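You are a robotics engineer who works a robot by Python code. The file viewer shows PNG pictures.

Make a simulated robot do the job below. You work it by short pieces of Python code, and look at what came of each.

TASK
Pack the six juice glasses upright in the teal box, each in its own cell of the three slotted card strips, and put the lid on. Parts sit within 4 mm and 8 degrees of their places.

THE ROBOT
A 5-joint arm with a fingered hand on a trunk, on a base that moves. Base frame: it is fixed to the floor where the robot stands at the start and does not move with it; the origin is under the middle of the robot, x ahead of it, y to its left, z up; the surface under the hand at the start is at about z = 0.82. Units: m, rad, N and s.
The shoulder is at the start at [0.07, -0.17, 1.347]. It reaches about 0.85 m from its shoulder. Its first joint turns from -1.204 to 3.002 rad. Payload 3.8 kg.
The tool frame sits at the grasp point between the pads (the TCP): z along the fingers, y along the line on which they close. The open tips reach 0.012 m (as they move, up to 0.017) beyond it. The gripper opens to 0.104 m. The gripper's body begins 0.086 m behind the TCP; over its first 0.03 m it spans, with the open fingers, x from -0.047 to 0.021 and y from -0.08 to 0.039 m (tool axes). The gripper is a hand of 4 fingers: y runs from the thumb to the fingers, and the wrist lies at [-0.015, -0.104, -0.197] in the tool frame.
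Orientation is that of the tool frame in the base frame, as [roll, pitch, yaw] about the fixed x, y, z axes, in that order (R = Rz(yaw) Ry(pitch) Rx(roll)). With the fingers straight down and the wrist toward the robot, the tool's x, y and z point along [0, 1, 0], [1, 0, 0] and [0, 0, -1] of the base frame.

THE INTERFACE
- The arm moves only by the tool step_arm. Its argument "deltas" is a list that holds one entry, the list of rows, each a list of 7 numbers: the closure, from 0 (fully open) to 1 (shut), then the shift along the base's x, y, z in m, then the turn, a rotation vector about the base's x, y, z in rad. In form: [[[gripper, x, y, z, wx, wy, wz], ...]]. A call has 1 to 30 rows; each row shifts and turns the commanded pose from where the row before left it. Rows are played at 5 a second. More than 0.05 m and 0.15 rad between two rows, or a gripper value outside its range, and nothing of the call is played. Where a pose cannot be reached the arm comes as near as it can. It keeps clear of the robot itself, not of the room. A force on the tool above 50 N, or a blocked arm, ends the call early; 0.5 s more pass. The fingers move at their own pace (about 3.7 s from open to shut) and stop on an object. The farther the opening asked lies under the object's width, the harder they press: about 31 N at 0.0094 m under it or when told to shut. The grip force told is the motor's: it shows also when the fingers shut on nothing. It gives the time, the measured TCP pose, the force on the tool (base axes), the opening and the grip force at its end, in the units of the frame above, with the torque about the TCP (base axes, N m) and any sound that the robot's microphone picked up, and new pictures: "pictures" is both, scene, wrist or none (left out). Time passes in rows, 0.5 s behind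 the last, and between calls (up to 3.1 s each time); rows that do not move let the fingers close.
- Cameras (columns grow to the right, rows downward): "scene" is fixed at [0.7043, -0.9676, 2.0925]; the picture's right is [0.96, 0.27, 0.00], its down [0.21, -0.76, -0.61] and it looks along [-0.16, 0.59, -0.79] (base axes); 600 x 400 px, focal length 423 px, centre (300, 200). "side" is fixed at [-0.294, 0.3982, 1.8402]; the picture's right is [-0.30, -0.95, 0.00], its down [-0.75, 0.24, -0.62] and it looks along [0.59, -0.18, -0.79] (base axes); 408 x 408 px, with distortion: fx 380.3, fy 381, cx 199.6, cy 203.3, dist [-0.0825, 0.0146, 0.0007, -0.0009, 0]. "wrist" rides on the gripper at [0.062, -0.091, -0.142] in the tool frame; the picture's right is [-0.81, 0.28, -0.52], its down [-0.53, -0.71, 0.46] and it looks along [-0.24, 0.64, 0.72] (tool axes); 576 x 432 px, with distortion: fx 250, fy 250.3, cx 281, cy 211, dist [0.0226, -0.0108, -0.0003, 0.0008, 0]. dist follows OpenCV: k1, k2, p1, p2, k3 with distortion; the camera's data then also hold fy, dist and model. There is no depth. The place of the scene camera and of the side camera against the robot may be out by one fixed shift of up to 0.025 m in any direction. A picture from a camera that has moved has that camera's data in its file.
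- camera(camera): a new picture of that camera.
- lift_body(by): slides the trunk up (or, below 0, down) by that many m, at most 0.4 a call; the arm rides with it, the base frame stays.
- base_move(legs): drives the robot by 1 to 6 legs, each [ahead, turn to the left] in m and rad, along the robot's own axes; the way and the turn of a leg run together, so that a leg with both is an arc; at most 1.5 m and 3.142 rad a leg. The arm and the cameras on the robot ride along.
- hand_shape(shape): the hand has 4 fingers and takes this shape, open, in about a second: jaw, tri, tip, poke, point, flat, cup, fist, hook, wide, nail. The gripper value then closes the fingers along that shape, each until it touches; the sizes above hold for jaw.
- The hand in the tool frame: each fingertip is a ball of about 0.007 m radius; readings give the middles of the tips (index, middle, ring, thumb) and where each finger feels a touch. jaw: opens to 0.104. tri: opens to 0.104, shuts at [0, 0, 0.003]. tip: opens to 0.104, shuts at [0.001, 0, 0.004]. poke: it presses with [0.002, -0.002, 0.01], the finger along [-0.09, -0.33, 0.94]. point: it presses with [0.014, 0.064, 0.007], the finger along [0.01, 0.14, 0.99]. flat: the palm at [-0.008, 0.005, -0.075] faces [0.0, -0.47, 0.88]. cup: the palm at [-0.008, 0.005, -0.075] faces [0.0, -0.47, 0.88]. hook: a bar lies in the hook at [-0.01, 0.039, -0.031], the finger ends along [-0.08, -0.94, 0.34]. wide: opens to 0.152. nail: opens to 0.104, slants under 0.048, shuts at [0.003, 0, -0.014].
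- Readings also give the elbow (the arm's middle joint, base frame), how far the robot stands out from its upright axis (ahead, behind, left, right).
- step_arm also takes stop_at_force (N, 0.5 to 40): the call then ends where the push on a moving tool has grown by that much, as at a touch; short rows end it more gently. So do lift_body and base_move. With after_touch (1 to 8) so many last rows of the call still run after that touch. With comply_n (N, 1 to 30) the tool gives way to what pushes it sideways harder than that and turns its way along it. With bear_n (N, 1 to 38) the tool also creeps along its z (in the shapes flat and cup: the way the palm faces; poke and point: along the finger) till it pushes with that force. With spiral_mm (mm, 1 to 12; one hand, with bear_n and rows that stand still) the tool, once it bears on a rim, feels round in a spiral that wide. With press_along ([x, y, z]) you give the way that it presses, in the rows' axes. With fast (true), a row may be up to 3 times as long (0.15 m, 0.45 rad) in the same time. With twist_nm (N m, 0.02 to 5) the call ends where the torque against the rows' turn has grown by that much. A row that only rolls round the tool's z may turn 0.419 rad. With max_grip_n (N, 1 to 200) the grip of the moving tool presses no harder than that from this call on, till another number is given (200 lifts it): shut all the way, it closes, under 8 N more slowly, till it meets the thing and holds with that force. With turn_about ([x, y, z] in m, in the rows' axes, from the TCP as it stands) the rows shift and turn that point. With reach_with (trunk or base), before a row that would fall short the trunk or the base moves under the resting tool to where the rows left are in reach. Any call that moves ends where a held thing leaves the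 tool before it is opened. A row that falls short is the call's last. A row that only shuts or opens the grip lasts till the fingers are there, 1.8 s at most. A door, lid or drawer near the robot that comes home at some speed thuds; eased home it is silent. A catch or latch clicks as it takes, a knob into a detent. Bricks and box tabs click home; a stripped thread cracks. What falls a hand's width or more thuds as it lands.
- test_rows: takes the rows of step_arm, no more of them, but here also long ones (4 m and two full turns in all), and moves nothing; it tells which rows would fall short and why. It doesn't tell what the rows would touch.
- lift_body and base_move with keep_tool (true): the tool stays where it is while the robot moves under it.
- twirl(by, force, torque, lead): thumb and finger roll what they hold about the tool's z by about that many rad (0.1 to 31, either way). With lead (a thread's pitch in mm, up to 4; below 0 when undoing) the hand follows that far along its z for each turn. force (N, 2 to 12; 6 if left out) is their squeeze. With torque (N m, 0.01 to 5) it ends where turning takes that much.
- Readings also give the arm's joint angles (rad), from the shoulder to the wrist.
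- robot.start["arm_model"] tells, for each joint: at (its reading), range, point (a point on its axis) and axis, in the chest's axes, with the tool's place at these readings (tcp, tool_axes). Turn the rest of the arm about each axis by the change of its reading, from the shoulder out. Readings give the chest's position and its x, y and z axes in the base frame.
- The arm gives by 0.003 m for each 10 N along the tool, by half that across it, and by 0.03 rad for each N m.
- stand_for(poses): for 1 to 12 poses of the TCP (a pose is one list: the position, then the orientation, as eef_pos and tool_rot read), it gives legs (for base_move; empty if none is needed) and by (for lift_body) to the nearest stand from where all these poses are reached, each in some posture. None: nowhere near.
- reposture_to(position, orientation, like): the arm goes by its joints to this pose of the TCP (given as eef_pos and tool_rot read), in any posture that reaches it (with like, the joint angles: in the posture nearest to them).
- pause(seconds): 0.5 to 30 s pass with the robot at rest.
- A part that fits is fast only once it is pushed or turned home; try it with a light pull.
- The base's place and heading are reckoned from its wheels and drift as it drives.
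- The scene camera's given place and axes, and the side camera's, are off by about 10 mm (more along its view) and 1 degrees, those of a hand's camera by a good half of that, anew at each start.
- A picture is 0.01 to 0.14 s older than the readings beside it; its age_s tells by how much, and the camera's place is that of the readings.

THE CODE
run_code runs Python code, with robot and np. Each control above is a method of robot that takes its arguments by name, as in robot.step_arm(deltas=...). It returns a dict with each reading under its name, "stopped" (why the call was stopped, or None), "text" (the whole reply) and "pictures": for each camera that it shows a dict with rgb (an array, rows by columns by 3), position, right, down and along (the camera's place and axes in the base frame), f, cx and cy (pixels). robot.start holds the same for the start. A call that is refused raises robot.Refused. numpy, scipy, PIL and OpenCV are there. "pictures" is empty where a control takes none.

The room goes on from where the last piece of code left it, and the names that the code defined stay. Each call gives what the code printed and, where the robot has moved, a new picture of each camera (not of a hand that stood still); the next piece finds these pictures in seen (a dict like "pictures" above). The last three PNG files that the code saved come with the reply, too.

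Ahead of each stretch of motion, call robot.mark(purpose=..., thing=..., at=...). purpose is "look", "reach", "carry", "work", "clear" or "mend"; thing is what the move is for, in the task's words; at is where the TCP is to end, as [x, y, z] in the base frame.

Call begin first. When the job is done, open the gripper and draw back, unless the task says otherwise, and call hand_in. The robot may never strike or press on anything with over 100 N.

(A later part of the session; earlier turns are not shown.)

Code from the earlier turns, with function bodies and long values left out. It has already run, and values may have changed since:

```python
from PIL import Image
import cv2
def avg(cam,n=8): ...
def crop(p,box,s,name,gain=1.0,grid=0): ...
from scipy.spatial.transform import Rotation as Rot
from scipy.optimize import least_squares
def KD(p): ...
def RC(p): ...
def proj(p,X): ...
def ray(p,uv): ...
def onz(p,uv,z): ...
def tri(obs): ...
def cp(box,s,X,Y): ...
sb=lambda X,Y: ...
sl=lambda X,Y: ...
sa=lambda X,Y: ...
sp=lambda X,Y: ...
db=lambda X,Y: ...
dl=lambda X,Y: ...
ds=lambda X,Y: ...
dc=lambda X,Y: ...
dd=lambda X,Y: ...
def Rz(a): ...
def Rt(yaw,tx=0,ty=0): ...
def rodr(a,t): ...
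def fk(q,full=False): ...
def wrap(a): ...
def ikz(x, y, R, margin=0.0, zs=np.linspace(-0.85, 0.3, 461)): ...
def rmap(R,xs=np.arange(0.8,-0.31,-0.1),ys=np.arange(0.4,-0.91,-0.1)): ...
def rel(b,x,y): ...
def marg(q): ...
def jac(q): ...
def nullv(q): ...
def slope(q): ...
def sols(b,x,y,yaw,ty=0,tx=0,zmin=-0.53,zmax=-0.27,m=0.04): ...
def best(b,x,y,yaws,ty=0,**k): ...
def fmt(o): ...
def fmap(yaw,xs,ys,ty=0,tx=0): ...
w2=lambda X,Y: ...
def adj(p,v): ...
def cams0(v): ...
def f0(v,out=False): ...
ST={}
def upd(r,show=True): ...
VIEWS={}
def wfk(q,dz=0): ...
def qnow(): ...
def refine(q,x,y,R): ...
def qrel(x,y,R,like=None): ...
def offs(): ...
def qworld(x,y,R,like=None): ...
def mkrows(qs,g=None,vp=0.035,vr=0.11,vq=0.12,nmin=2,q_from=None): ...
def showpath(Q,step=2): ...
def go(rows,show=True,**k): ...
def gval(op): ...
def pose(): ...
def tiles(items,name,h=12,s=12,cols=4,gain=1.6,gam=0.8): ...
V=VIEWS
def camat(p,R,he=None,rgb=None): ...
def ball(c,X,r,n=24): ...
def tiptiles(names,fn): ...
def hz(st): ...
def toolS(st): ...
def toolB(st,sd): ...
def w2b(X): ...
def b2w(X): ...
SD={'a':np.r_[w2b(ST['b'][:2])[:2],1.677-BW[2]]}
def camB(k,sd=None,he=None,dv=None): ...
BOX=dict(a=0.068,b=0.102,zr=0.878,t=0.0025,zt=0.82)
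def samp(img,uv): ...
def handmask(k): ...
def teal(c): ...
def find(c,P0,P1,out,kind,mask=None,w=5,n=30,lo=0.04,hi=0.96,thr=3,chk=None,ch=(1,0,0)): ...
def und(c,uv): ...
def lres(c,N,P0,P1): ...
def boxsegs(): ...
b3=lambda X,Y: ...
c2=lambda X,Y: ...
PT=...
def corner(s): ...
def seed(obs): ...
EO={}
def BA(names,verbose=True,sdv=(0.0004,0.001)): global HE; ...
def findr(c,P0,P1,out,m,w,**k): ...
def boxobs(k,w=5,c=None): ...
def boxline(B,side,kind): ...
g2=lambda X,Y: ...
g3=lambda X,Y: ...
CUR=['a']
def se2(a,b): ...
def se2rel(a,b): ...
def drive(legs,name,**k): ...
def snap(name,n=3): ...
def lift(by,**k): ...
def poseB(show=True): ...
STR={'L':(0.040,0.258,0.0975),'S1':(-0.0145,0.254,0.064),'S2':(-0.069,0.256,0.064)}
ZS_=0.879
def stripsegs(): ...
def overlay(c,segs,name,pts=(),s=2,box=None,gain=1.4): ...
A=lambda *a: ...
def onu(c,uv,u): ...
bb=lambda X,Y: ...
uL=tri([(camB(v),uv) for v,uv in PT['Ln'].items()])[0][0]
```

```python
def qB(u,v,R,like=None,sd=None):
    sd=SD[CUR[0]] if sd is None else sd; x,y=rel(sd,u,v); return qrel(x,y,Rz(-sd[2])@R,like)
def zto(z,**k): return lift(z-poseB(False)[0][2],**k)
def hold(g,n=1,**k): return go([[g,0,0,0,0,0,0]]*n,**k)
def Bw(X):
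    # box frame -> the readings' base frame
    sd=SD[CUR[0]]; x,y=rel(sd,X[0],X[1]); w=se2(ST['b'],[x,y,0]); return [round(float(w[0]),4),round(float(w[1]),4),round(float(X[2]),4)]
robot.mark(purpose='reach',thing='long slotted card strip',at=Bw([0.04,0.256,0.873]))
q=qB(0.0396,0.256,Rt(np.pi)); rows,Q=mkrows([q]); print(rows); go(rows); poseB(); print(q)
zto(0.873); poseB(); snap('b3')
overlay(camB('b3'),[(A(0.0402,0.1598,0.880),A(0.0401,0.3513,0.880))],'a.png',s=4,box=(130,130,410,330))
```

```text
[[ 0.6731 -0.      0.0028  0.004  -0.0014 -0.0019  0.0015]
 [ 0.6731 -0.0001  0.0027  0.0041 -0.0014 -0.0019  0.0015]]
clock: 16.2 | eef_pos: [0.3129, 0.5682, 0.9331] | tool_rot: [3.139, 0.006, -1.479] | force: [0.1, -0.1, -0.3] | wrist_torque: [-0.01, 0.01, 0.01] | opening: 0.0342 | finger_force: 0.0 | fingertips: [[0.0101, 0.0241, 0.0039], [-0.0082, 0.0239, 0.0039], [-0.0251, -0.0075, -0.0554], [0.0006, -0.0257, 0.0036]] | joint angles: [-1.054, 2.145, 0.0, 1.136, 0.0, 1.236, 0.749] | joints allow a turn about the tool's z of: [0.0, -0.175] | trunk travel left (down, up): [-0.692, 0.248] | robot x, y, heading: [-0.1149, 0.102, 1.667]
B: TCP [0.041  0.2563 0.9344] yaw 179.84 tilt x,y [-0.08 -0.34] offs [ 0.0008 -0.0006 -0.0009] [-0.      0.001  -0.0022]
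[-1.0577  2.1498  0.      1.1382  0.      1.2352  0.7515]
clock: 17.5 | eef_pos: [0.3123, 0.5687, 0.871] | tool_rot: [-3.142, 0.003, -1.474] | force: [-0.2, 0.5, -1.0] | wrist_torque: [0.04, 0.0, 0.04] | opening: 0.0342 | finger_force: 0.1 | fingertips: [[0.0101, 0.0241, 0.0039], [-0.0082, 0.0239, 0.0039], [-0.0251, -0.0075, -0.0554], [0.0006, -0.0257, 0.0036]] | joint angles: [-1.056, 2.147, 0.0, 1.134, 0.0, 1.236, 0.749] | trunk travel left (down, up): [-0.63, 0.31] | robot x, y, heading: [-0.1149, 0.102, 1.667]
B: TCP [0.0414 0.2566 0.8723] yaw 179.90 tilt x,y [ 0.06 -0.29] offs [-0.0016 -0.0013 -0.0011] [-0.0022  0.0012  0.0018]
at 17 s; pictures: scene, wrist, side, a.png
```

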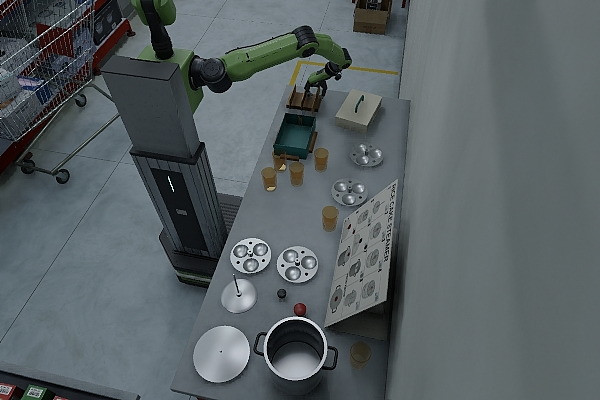

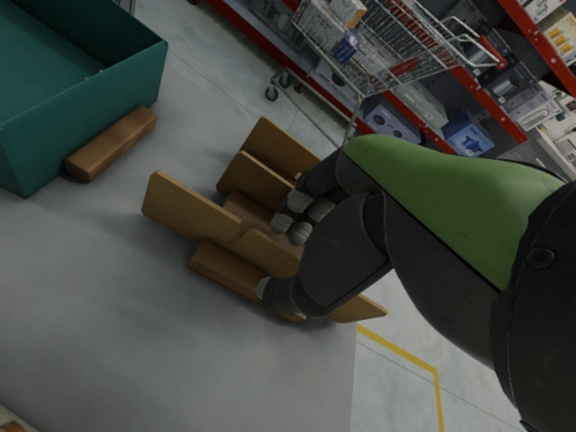

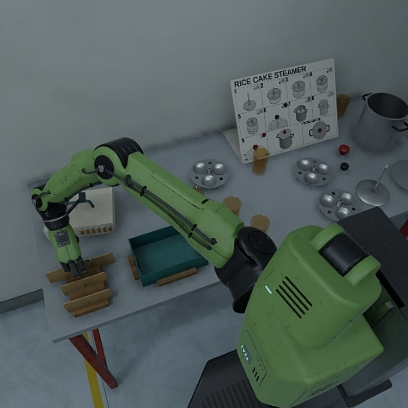

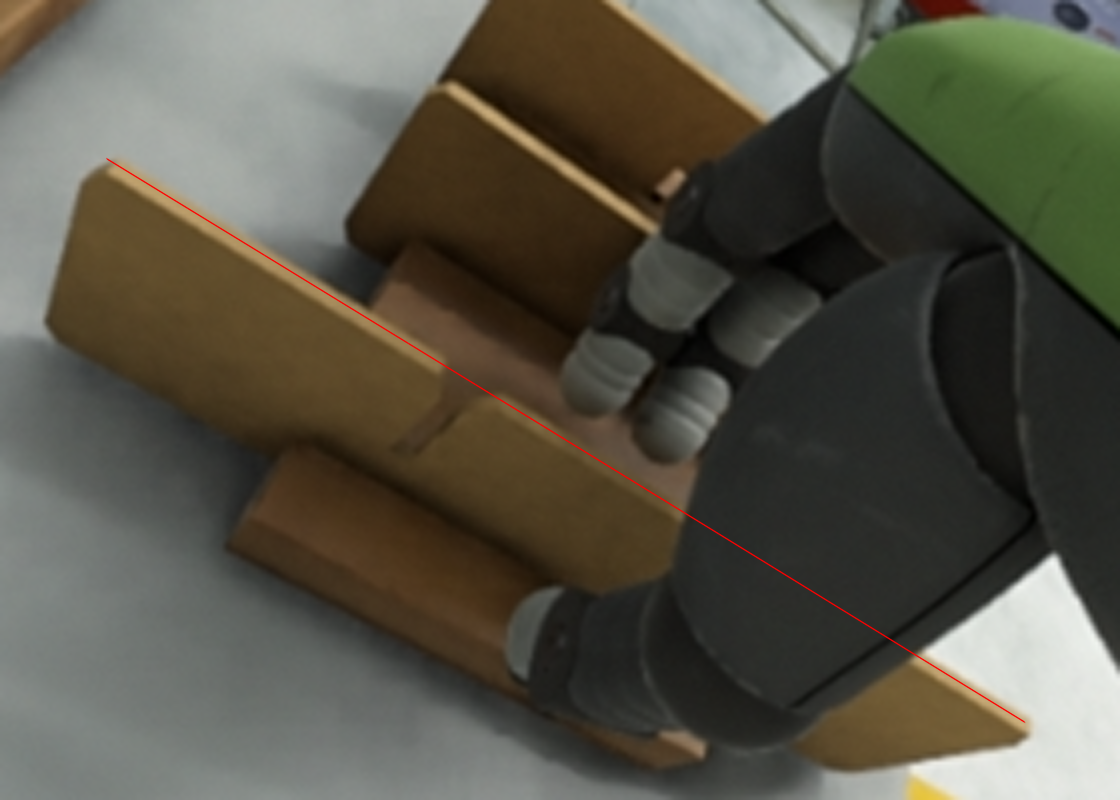

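```python
hold(1.0,1,max_grip_n=20); poseB(); snap('b4')
overlay(camB('b4'),[(A(0.0402,0.1598,0.880),A(0.0401,0.3513,0.880))],'a.png',s=4,box=(130,130,410,330))
```

```text
clock: 19.2 | eef_pos: [0.3123, 0.5686, 0.8705] | tool_rot: [-3.142, 0.003, -1.476] | force: [-0.8, -0.3, -0.1] | mean force: [-0.13, -0.07, 0.15] | wrist_torque: [-0.02, 0.0, -0.01] | opening: 0.0 | finger_force: 19.9 | fingertips: [[0.0081, 0.0039, 0.0035], [-0.0082, 0.0055, 0.0025], [-0.0253, -0.0072, -0.0554], [0.0, -0.0097, 0.0026]] | touch: [[0.0081, -0.0002, 0.0044], [-0.0092, -0.0007, 0.0042], -, [0.0001, -0.0038, 0.0033]] | joint angles: [-1.056, 2.147, 0.0, 1.136, 0.0, 1.234, 0.749] | joints allow a turn about the tool's z of: [0.0, -0.175] | trunk travel left (down, up): [-0.63, 0.31] | robot x, y, heading: [-0.1149, 0.102, 1.667]
B: TCP [0.041  0.2565 0.8719] yaw 179.90 tilt x,y [ 0.06 -0.29] offs [-0.0013 -0.0014 -0.0011] [-0.0021  0.001  -0.0002]
at 19 s; pictures: scene, wrist, side, a.png
```

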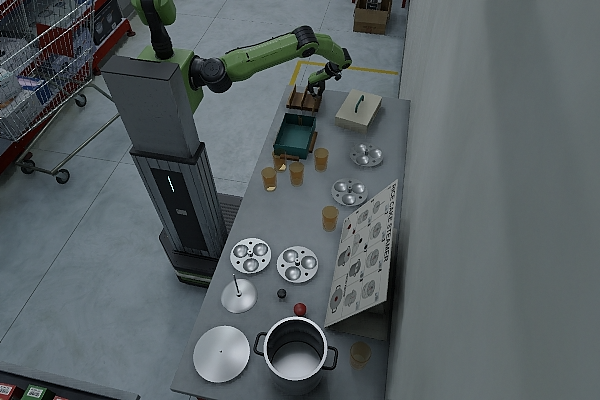

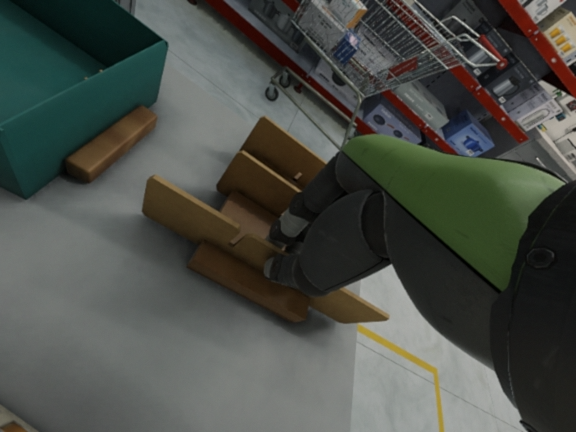

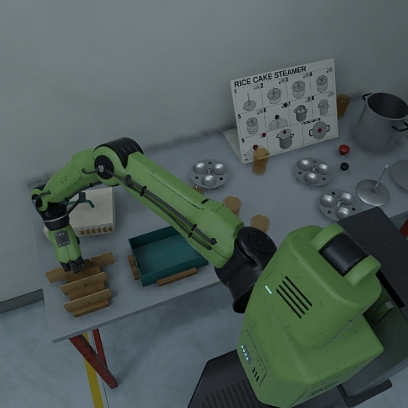

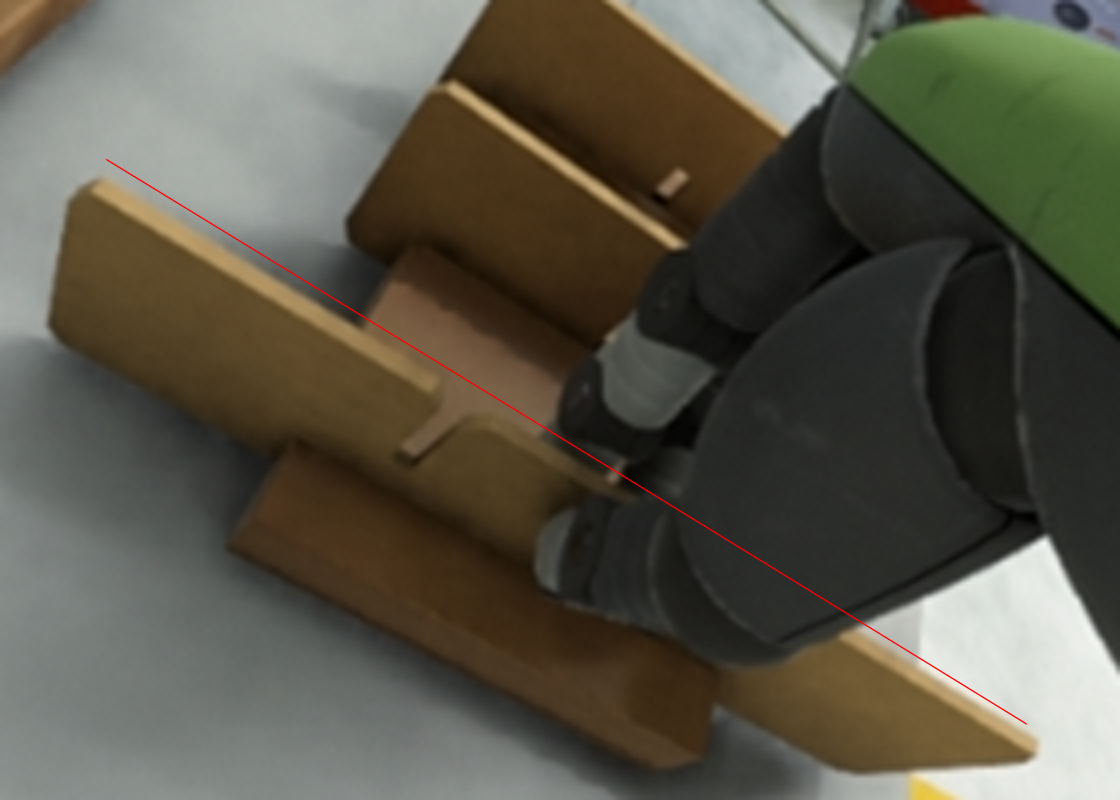

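```python
robot.mark(purpose='carry',thing='long slotted card strip',at=Bw([0,0,0.873]))
lift(0.022,stop_at_force=6)
if not ST['stopped']: lift(0.056)
poseB(); snap('b5')
overlay(camB('b5'),[],'a.png',s=4,box=(130,130,410,330),gain=1.7)
V['b5']['S']=avg('scene',4); V['b5']['D']=avg('side',4)
crop(V['b5']['S'],(275,45,355,135),10,'b.png',1.6); crop(V['b5']['D'],(15,200,135,325),8,'c.png',1.8)
```

```text
clock: 21.2 | eef_pos: [0.3137, 0.5686, 0.8924] | tool_rot: [-3.142, 0.003, -1.474] | force: [-0.5, 0.0, 0.5] | wrist_torque: [-0.02, 0.04, -0.02] | opening: 0.0 | finger_force: 19.8 | fingertips: [[0.0078, 0.0037, 0.0037], [-0.0126, 0.0021, 0.0029], [-0.0253, -0.0045, -0.0661], [0.0, -0.0097, 0.0026]] | touch: [[0.0083, -0.0005, 0.003], [-0.0134, -0.0003, 0.0034], -, [0.0002, -0.0043, 0.0031]] | joint angles: [-1.056, 2.147, 0.0, 1.136, 0.0, 1.236, 0.749] | trunk travel left (down, up): [-0.652, 0.288] | robot x, y, heading: [-0.1149, 0.102, 1.667]
clock: 22.5 | eef_pos: [0.3126, 0.5688, 0.9488] | tool_rot: [-3.142, 0.003, -1.476] | force: [-0.2, 0.1, -1.8] | wrist_torque: [0.0, 0.0, -0.04] | opening: 0.0 | finger_force: 19.6 | fingertips: [[0.0081, 0.0031, 0.0036], [-0.0141, 0.0041, 0.0039], [-0.0253, -0.0045, -0.0661], [0.0, -0.0097, 0.0026]] | touch: [[0.0089, -0.0022, 0.0035], [-0.0148, -0.0013, 0.0033], -, [-0.0008, -0.0039, 0.003]] | joint angles: [-1.056, 2.147, 0.0, 1.138, 0.0, 1.232, 0.75] | trunk travel left (down, up): [-0.708, 0.232] | robot x, y, heading: [-0.1149, 0.102, 1.667]
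B: TCP [0.0405 0.2564 0.9495] yaw 179.85 tilt x,y [ 0.06 -0.25] offs [-0.0008  0.0001  0.    ] [-0.0013  0.0009  0.0006]
at 22 s; pictures: scene, wrist, side, a.png, b.png, c.png
```

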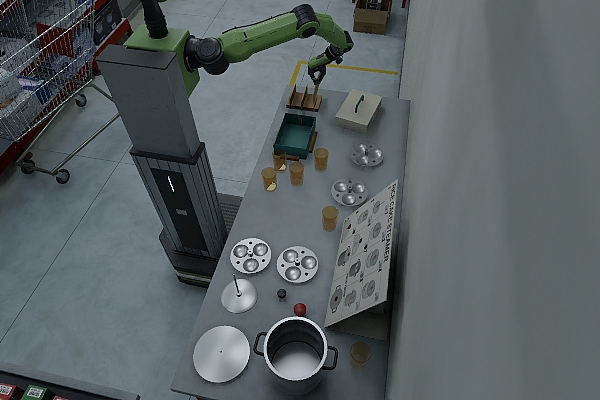

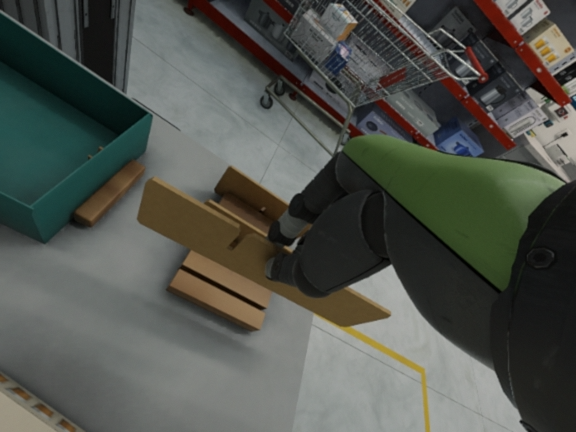

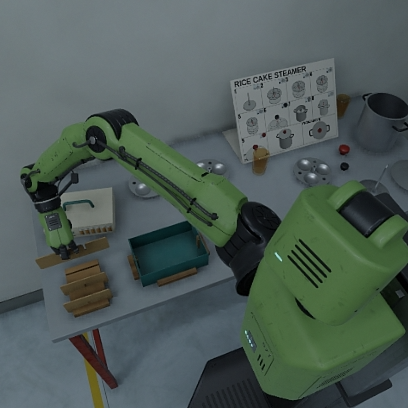

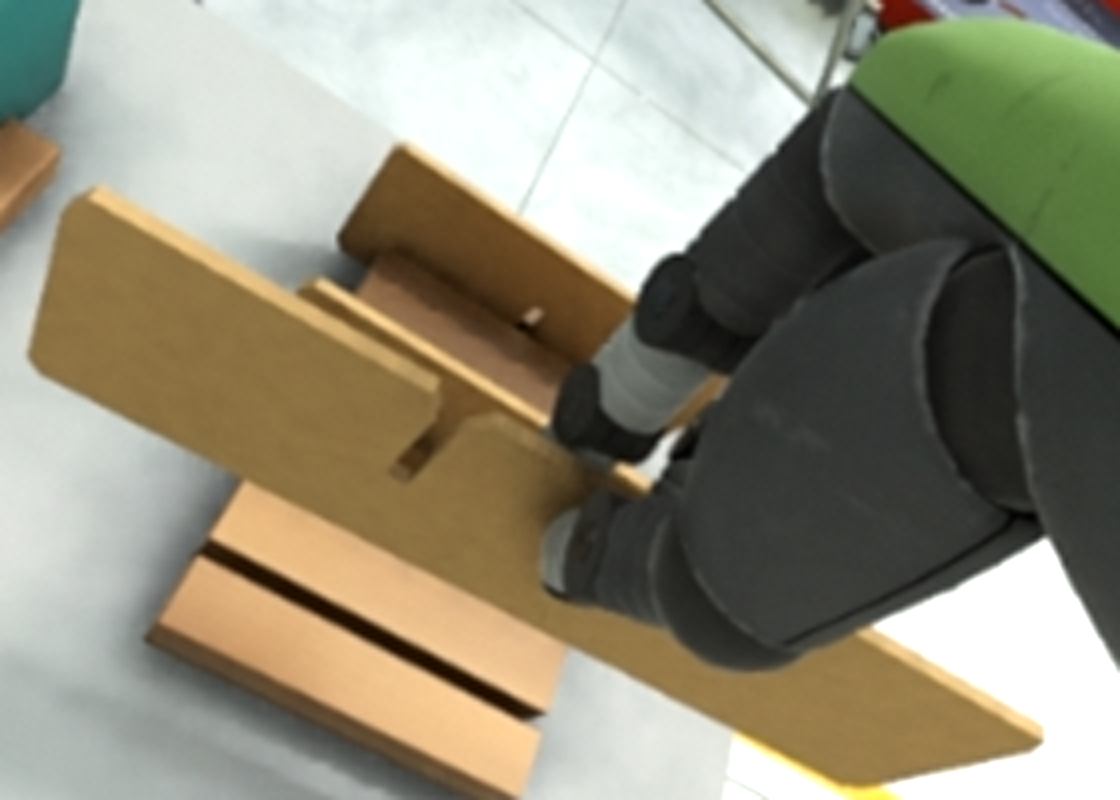

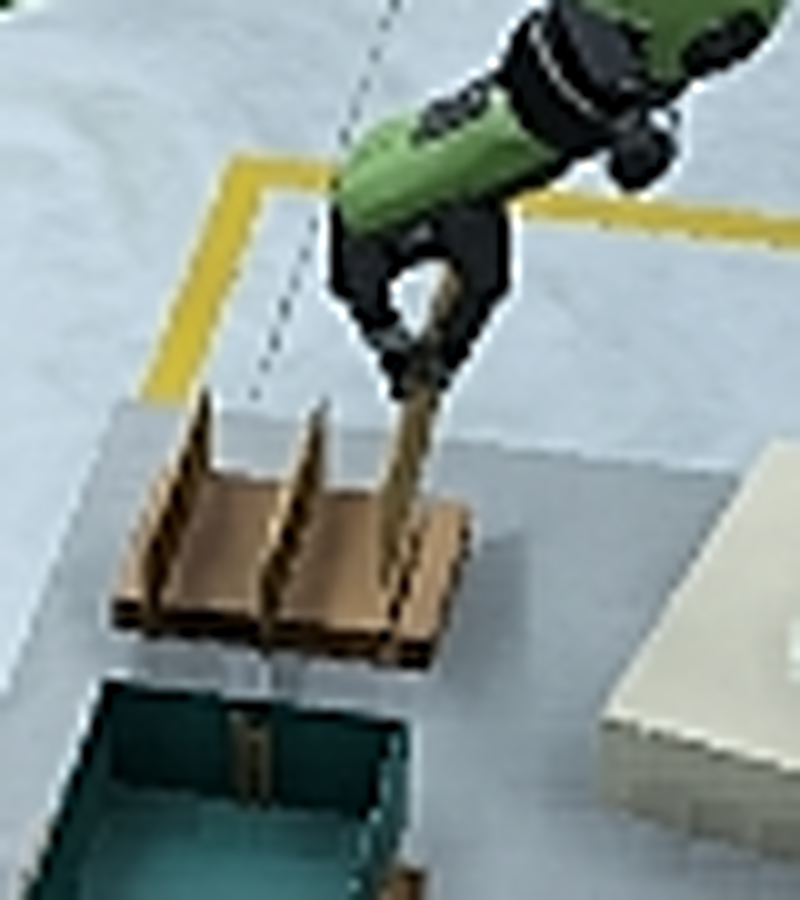

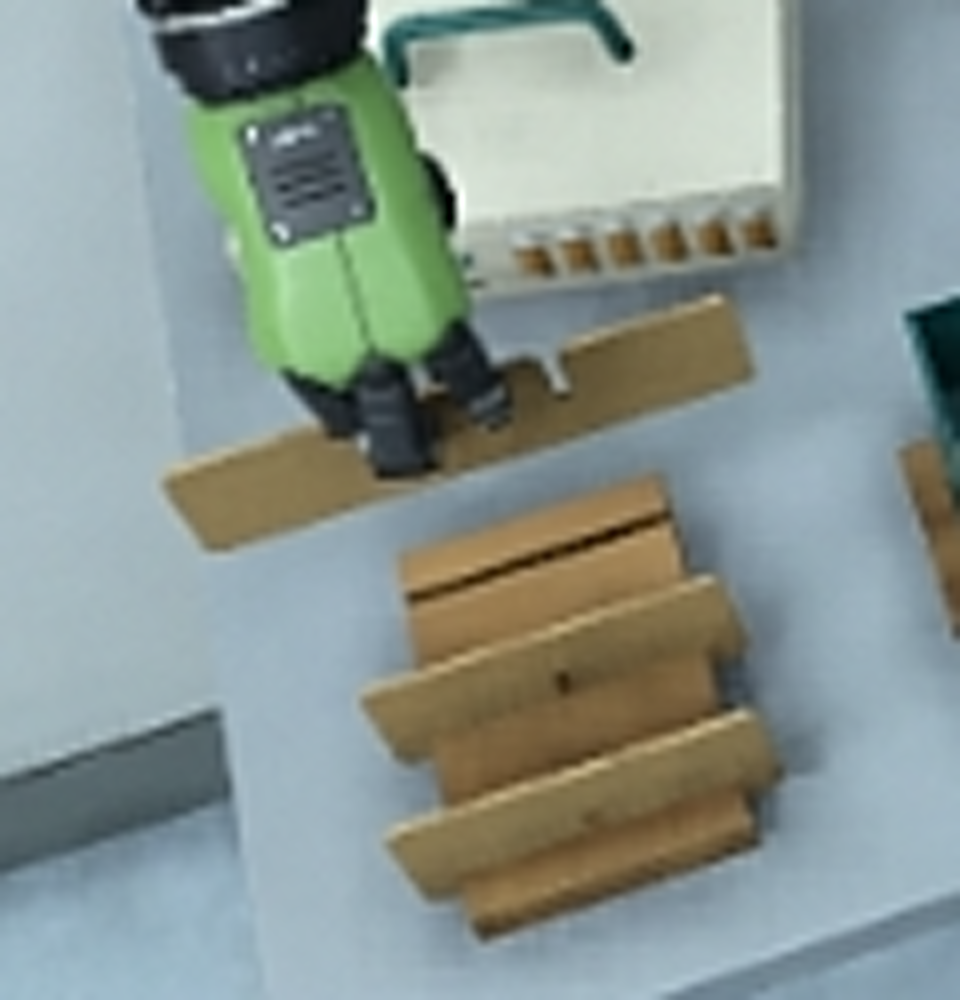

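```python
drive([[-0.262,0.0]],'c'); poseB(); snap('c1')
overlay(camB('c1'),boxsegs(),'a.png',s=3,box=(50,80,440,380),gain=1.6)
```

```text
clock: 24.9 | eef_pos: [0.3394, 0.3069, 0.9493] | tool_rot: [-3.141, 0.003, -1.484] | force: [-0.7, 0.1, -0.2] | wrist_torque: [0.03, -0.01, 0.01] | opening: 0.0 | finger_force: 20.1 | fingertips: [[0.0093, 0.0024, 0.0035], [-0.007, 0.0058, 0.0045], [-0.0253, -0.0045, -0.0661], [-0.0012, -0.0075, 0.002]] | touch: [[0.0084, -0.0017, 0.003], [-0.0071, 0.0013, 0.004], -, [-0.0007, -0.004, 0.0035]] | joint angles: [-1.056, 2.149, 0.0, 1.138, 0.0, 1.234, 0.75] | trunk travel left (down, up): [-0.708, 0.232] | robot x, y, heading: [-0.0983, -0.155, 1.657]
odo [-0.2574  0.0082 -0.01  ] stand [-0.4413 -0.4209  1.5581]
B: TCP [ 0.0353 -0.0056  0.95  ] yaw 179.42 tilt x,y [ 0.04 -0.19] offs [-0.0003 -0.0008  0.0006] [ 0.0004 -0.0003 -0.0021]
at 25 s; pictures: scene, wrist, side, a.png
```

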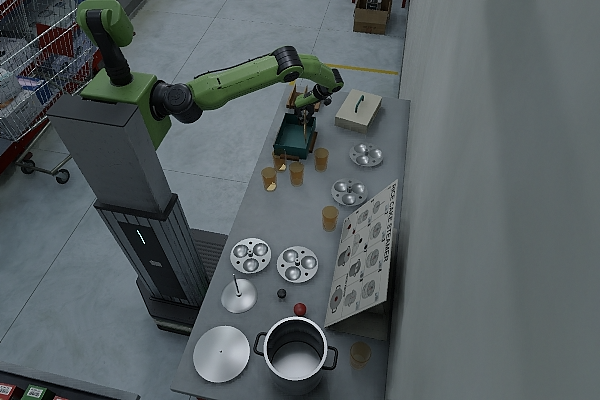

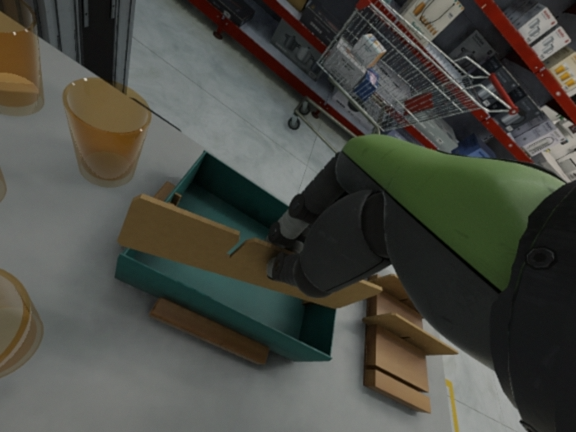

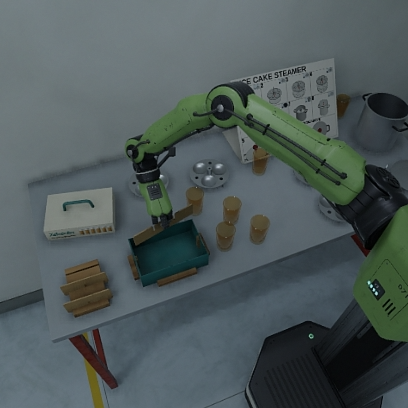

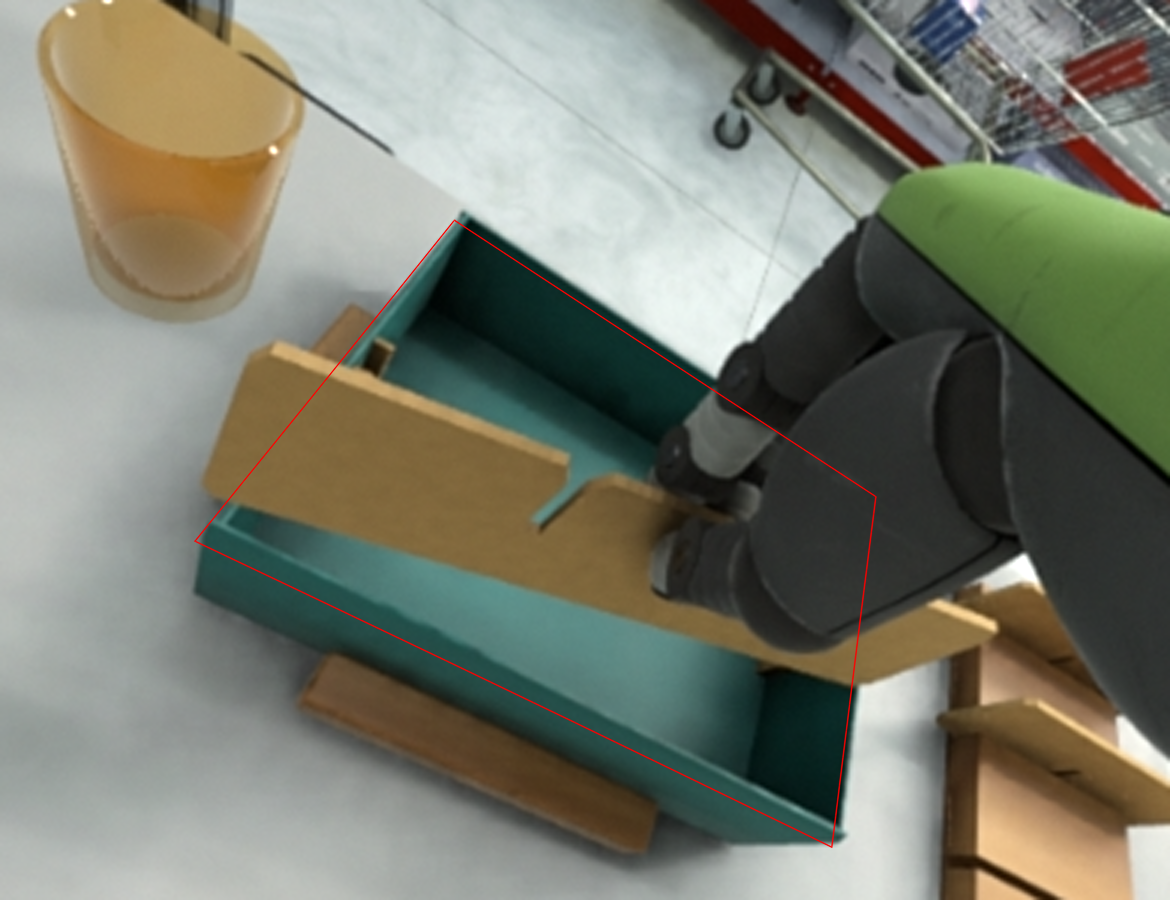

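```python
c3=lambda X,Y:cp((50,80),3,X,Y); f4=lambda X,Y:cp((130,130),4,X,Y)
def regstand(k,w=4,extra=(),show=True):
    sd=V[k]['sd']
    for it in range(2):
        o=boxobs(k,w if it==0 else 2.5)
        def f(x):
            c=camB(k,x); return np.concatenate([lres(c,N,*boxline(BOX,s,kd))/0.3/np.sqrt(max(len(N)/3,1)) for s,kd,uv,N in o]+[(x-SD[sd])/[0.02,0.02,0.03]]+[(proj(c,X)[0]-uv)/0.5 for X,uv in extra])
        r=least_squares(f,SD[sd],x_scale=0.01,loss='soft_l1'); SD[sd]=r.x
    EO[k]=o; c=camB(k)
    if show: print('stand',sd,SD[sd],[(s,kd,len(N),round(lres(c,N,*boxline(BOX,s,kd)).mean(),2)) for s,kd,uv,N in o])
    return np.vstack([x[2] for x in o])
seed([('c1',(-1,-1),c3(464,217)),('c1',(1,-1),c3(220,521)),('c1',(1,1),c3(840,833))])
V['c1']['occ']=[[(116,243),(134,194),(145,193),(384,287),(335,310)]]
pts=regstand('c1'); poseB()
# outline of the long strip's near face, from the picture in the rack
LP={'tn':(106,168),'en':(82,185),'bn':(46,321),'bn2':(57,339),'sl':(441,372),'sr':(497,406),'sb':(409,456),'tf':(1029,738),'bf':(850,771)}
for n,X in LP.items(): print(n,onu(camB('b3'),f4(*X),0.0417)-[0.0402,0.255,0.880])
tiles([(V['b3'],f4(*X)) for X in LP.values()],'b.png',h=10,s=12,cols=5,gain=2)
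overlay(camB('c1'),boxsegs(),'a.png',pts,s=3,box=(50,80,440,380),gain=1.6)
```

```text
seed [-0.4413 -0.4209  1.5581] [-0.4338 -0.4256  1.5642] [ 1.2 -0.3 -0.2  0.9 -1.2 -0.6]
stand c [-0.4343 -0.425   1.5619] [((1, 0), 'ridge', 17, np.float64(0.11)), ((-1, 0), 'sil', 14, np.float64(-0.18)), ((0, 1), 'sil', 8, np.float64(-0.32)), ((0, -1), 'ridge', 16, np.float64(0.23))]
B: TCP [ 0.0407 -0.0078  0.95  ] yaw 179.64 tilt x,y [ 0.04 -0.19] offs [-0.0003 -0.0008  0.0006] [ 0.0004 -0.0003 -0.0021]
tn [ 0.0015 -0.0943  0.    ]
en [ 0.0015 -0.0969 -0.0071]
bn [ 0.0015 -0.0966 -0.0517]
bn2 [ 0.0015 -0.0939 -0.0559]
sl [ 0.0015 -0.0373  0.0001]
sr [ 0.0015 -0.0265  0.0002]
sb [ 0.0015 -0.0304 -0.0283]
tf [ 0.0015  0.0995 -0.0016]
bf [ 0.0015  0.0999 -0.0518]
at 25 s; pictures: b.png, a.png
```

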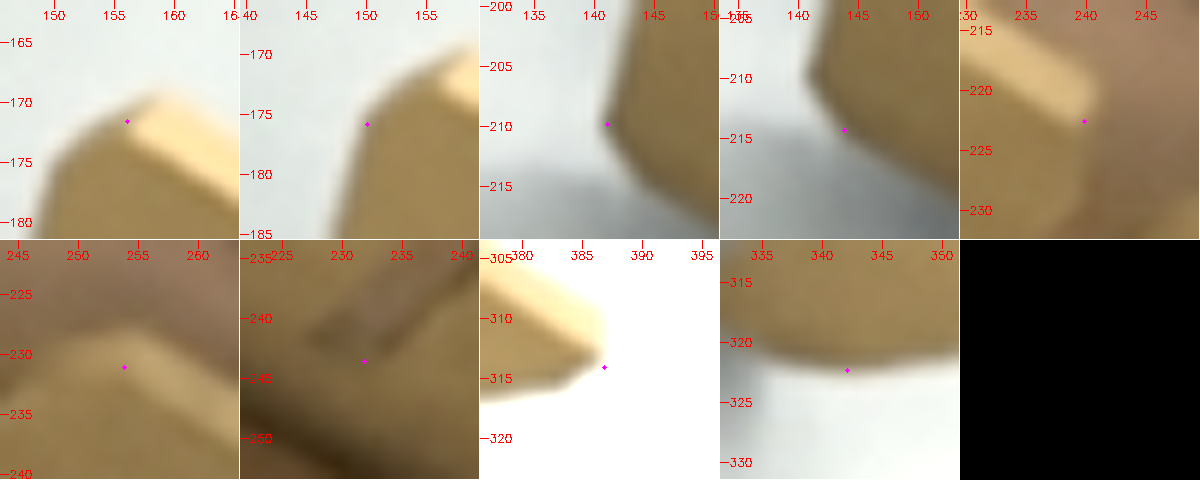

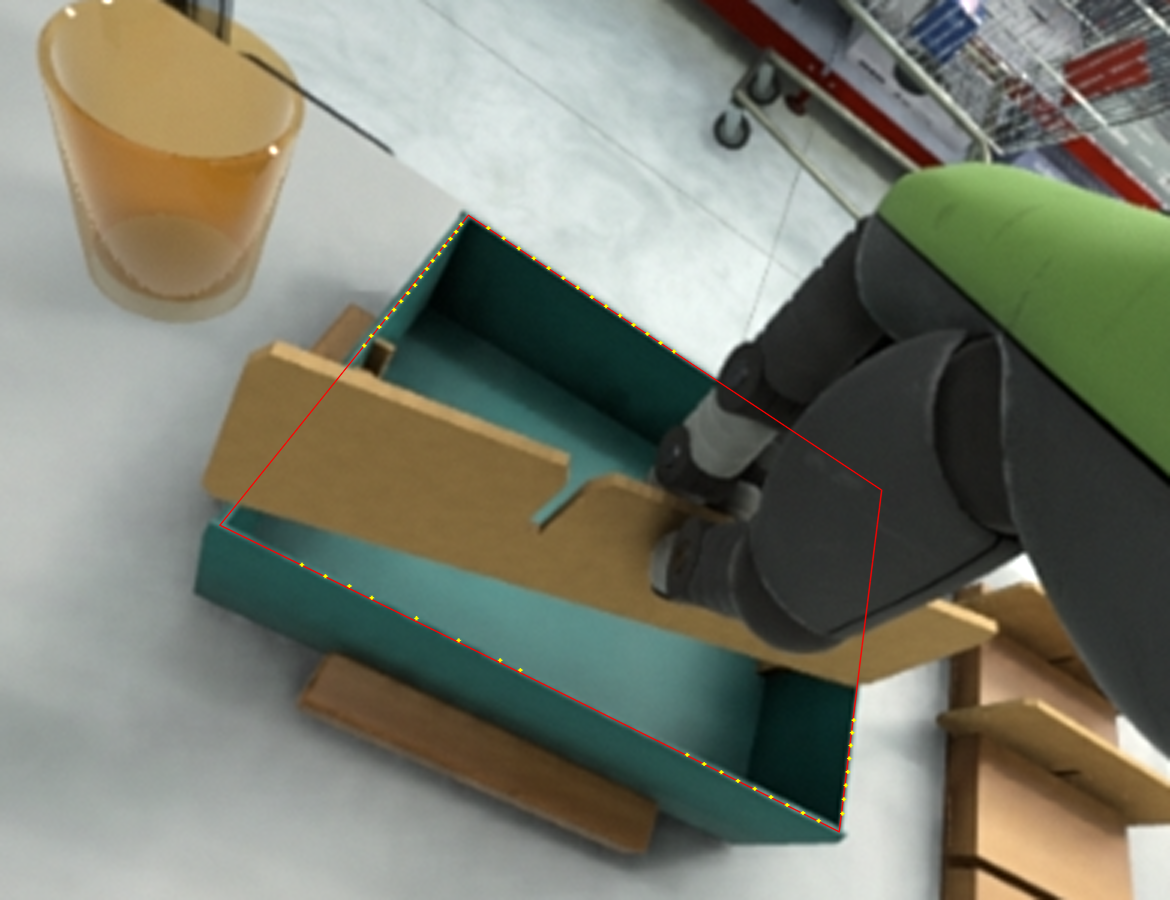

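```python
SH_=0.056
def sedges(Lh):
    t=0.0015; c=0.003
    return [(A(0.042 if Lh>0.08 else 0.015,t,0),A(Lh-c,t,0),A(0,0,-1)),(A(-0.042 if Lh>0.08 else -0.015,t,0),A(-Lh+c,t,0),A(0,0,-1)),(A(0.01,-t,SH_),A(Lh-c,-t,SH_),A(0,0,1)),(A(-0.01,-t,SH_),A(-Lh+c,-t,SH_),A(0,0,1)),(A(Lh,-t,0.008),A(Lh,-t,SH_-0.006),A(1,0,0)),(A(-Lh,-t,0.008),A(-Lh,-t,SH_-0.006),A(-1,0,0))]
def sT(x,P): return Rot.from_rotvec(x[3:6]).apply(P)+x[:3]
def ransac(c,uv,P0,P1,tol=0.5):
    N=und(c,uv); e=lres(c,N,P0,P1); s=np.linalg.norm(uv-uv[0],axis=1); bm=np.zeros(len(e),bool)
    for i in range(len(e)):
        for j in range(i+2,len(e)):
            sl_=(e[j]-e[i])/(s[j]-s[i]+1e-9)
            if abs(sl_)>0.25: continue
            mm=np.abs(e-(e[i]+sl_*(s-s[i])))<tol
            if mm.sum()>bm.sum(): bm=mm
    return uv[bm],N[bm]
def touchmid(st):
    T=st['fingertips']; return A(0,0.5*(T[3][1]+0.5*(T[0][1]+T[1][1]))+0.0003,0.0033)
def fitstrip(k,Lh,x0=None,pts=(),fn=None,ws=(5,3,2)):
    c=camat(np.zeros(3),np.eye(3),rgb=V[k]['rgb']); occ=V[k].pop('occ',None); m=handmask(k)
    if occ: V[k]['occ']=occ
    x=A(0,-0.002,-0.008,0,0,0) if x0 is None else np.array(x0); tm=touchmid(V[k]['st'])
    pri=lambda x:np.r_[Rot.from_rotvec(x[3:]).apply([0,1,0])@(tm-x[:3])/0.001,x[0]/0.01,(x[2]+0.008)/0.006,x[4]/0.1]
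    if len(pts): x=least_squares(lambda x:np.r_[np.concatenate([proj(c,sT(x,P))[0]-uv for P,uv in pts]),pri(x)],x,x_scale=0.01).x
    for w in ws:
        o=[]
        for P0,P1,out in sedges(Lh):
            uv=find(c,sT(x,P0),sT(x,P1),out,-1,m,w,n=14,thr=1.5,ch=(1,0,-1))
            if len(uv)>3:
                uv,N=ransac(c,uv,sT(x,P0),sT(x,P1))
                if len(uv)>3: o.append((P0,P1,uv,N))
        r=least_squares(lambda x:np.r_[np.concatenate([lres(c,N,sT(x,P0),sT(x,P1))/0.3/np.sqrt(max(len(N)/3,1)) for P0,P1,uv,N in o]),pri(x)],x,x_scale=0.01,loss='soft_l1'); x=r.x
    sg=np.sqrt(np.diag(np.linalg.pinv(r.jac.T@r.jac)))
    print(k,'top mid mm',(x[:3]*1000).round(1),'roll,pitch,yaw deg',np.degrees(x[3:]).round(1),'sig',(sg[:3]*1000).round(1),np.degrees(sg[3:]).round(1),[(len(N),float(lres(c,N,sT(x,P0),sT(x,P1)).mean().round(2))) for P0,P1,uv,N in o])
    if fn: overlay(c,[(sT(x,P0),sT(x,P1)) for P0,P1,_ in sedges(Lh)],fn,np.vstack([a[2] for a in o]),s=4,box=(110,140,410,340),gain=1.6)
    V[k]['strip']=x; V[k]['occ']=[proj(c,sT(x,A([Lh,0.002,0],[-Lh,0.002,0],[-Lh,-0.002,SH_],[Lh,-0.002,SH_]))).astype(int).tolist()]
    return x
LH=0.098
fitstrip('b3',LH); fitstrip('b4',LH,A(0,-0.003,-0.008,-0.07,0,0)); fitstrip('b5',LH,fn='a.png')
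xs=fitstrip('c1',LH,pts=[(A(LH-.003,-.0015,0),c3(270,354)),(A(LH,-.0015,SH_-.005),c3(204,483)),(A(-LH+.003,-.0015,0),c3(994,633)),(A(-LH,-.0015,SH_-.005),c3(866,683)),(A(0.0315,-.0015,0.028),c3(541,532))],fn='b.png')
```

```text
b3 top mid mm [ 0.3  0.5 -8.2] roll,pitch,yaw deg [-0.2  0.2 -0.1] sig [0.6 0.5 0.7] [0.4 0.4 0.3] [(14, 0.03), (6, 0.02), (7, -0.01), (14, -0.01), (14, 0.02)]
b4 top mid mm [-0.  -3.4 -8.7] roll,pitch,yaw deg [-4.4 -0.2 -0.1] sig [0.6 0.5 0.8] [0.3 0.5 0.3] [(14, 0.04), (7, 0.01), (7, -0.04), (14, -0.01), (13, 0.02)]
b5 top mid mm [-0.  -2.7 -9.2] roll,pitch,yaw deg [ 1.7 -1.  -1.1] sig [0.6 0.5 0.7] [0.4 0.5 0.3] [(14, 0.01), (6, -0.0), (7, -0.03), (14, -0.0), (12, 0.01)]
c1 top mid mm [-0.8 -1.2 -9.8] roll,pitch,yaw deg [  6.6   2.4 -12.9] sig [0.4 0.5 1.2] [0.4 0.5 0.3] [(13, 0.01), (14, -0.0), (14, 0.01), (6, -0.02)]
at 25 s; pictures: a.png, b.png
```

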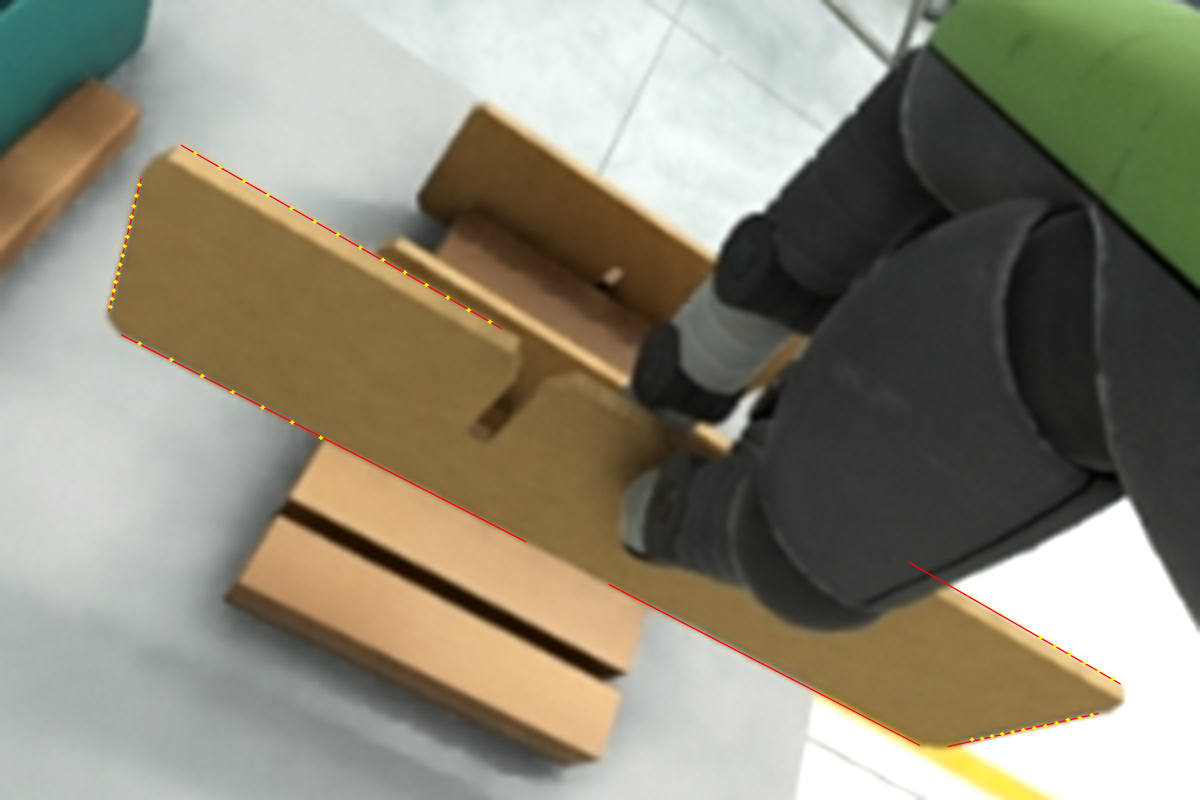

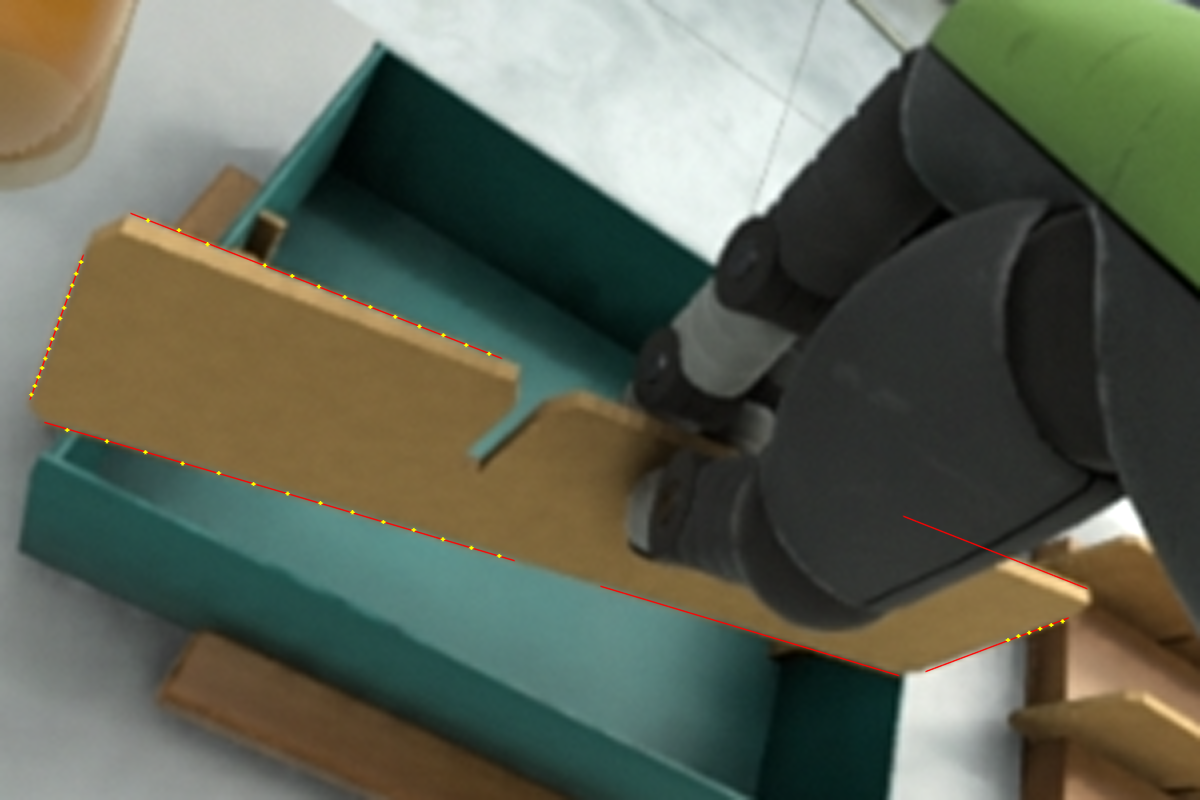

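```python
upd(robot.pause(seconds=0.5)); snap('c2',2); xs=fitstrip('c2',LH,xs,fn='a.png',ws=(7,4,2))
upd(robot.pause(seconds=0.5)); snap('c3',2); xs=fitstrip('c3',LH,xs,fn='b.png',ws=(7,4,2))
```

```text
clock: 25.4 | eef_pos: [0.3394, 0.3065, 0.9495] | tool_rot: [-3.141, 0.003, -1.484] | force: [0.0, -0.3, 0.2] | mean force: [0.02, -0.26, -0.04] | wrist_torque: [-0.04, 0.01, -0.02] | opening: 0.0 | finger_force: 20.1 | fingertips: [[0.0093, 0.0024, 0.0035], [-0.0094, 0.0061, 0.0048], [-0.0253, -0.0045, -0.0661], [-0.002, -0.0083, 0.0009]] | touch: [[0.0087, -0.0018, 0.0027], [-0.0096, 0.0015, 0.0038], -, [0.0006, -0.0028, 0.0031]] | joint angles: [-1.056, 2.149, 0.0, 1.138, 0.0, 1.234, 0.75] | trunk travel left (down, up): [-0.708, 0.232] | robot x, y, heading: [-0.0983, -0.155, 1.657]
c2 top mid mm [-1.4 -0.7 -9.8] roll,pitch,yaw deg [  7.7   2.1 -12.9] sig [0.4 0.4 1.1] [0.4 0.5 0.3] [(13, 0.0), (14, 0.0), (14, 0.01), (6, -0.02)]
clock: 26.0 | eef_pos: [0.3394, 0.3064, 0.9496] | tool_rot: [-3.141, 0.003, -1.484] | force: [-0.9, -0.2, -0.3] | mean force: [0.15, 0.01, -0.37] | wrist_torque: [-0.04, -0.02, 0.03] | opening: 0.0 | finger_force: 20.2 | fingertips: [[0.0093, 0.0024, 0.0035], [-0.0099, 0.0058, 0.0046], [-0.0253, -0.0045, -0.0661], [-0.0017, -0.0073, 0.0018]] | touch: [[0.0076, -0.002, 0.0033], [-0.0113, 0.0023, 0.004], -, [0.0006, -0.0046, 0.0026]] | joint angles: [-1.056, 2.149, 0.0, 1.138, 0.0, 1.234, 0.75] | trunk travel left (down, up): [-0.708, 0.232] | robot x, y, heading: [-0.0983, -0.155, 1.657]
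c3 top mid mm [ -1.4  -1.  -10.3] roll,pitch,yaw deg [  7.6   1.9 -12.1] sig [0.4 0.5 1.2] [0.4 0.5 0.3] [(14, 0.01), (14, -0.02), (14, 0.0), (11, -0.03)]
at 26 s; pictures: scene, wrist, side, a.png, b.png
```

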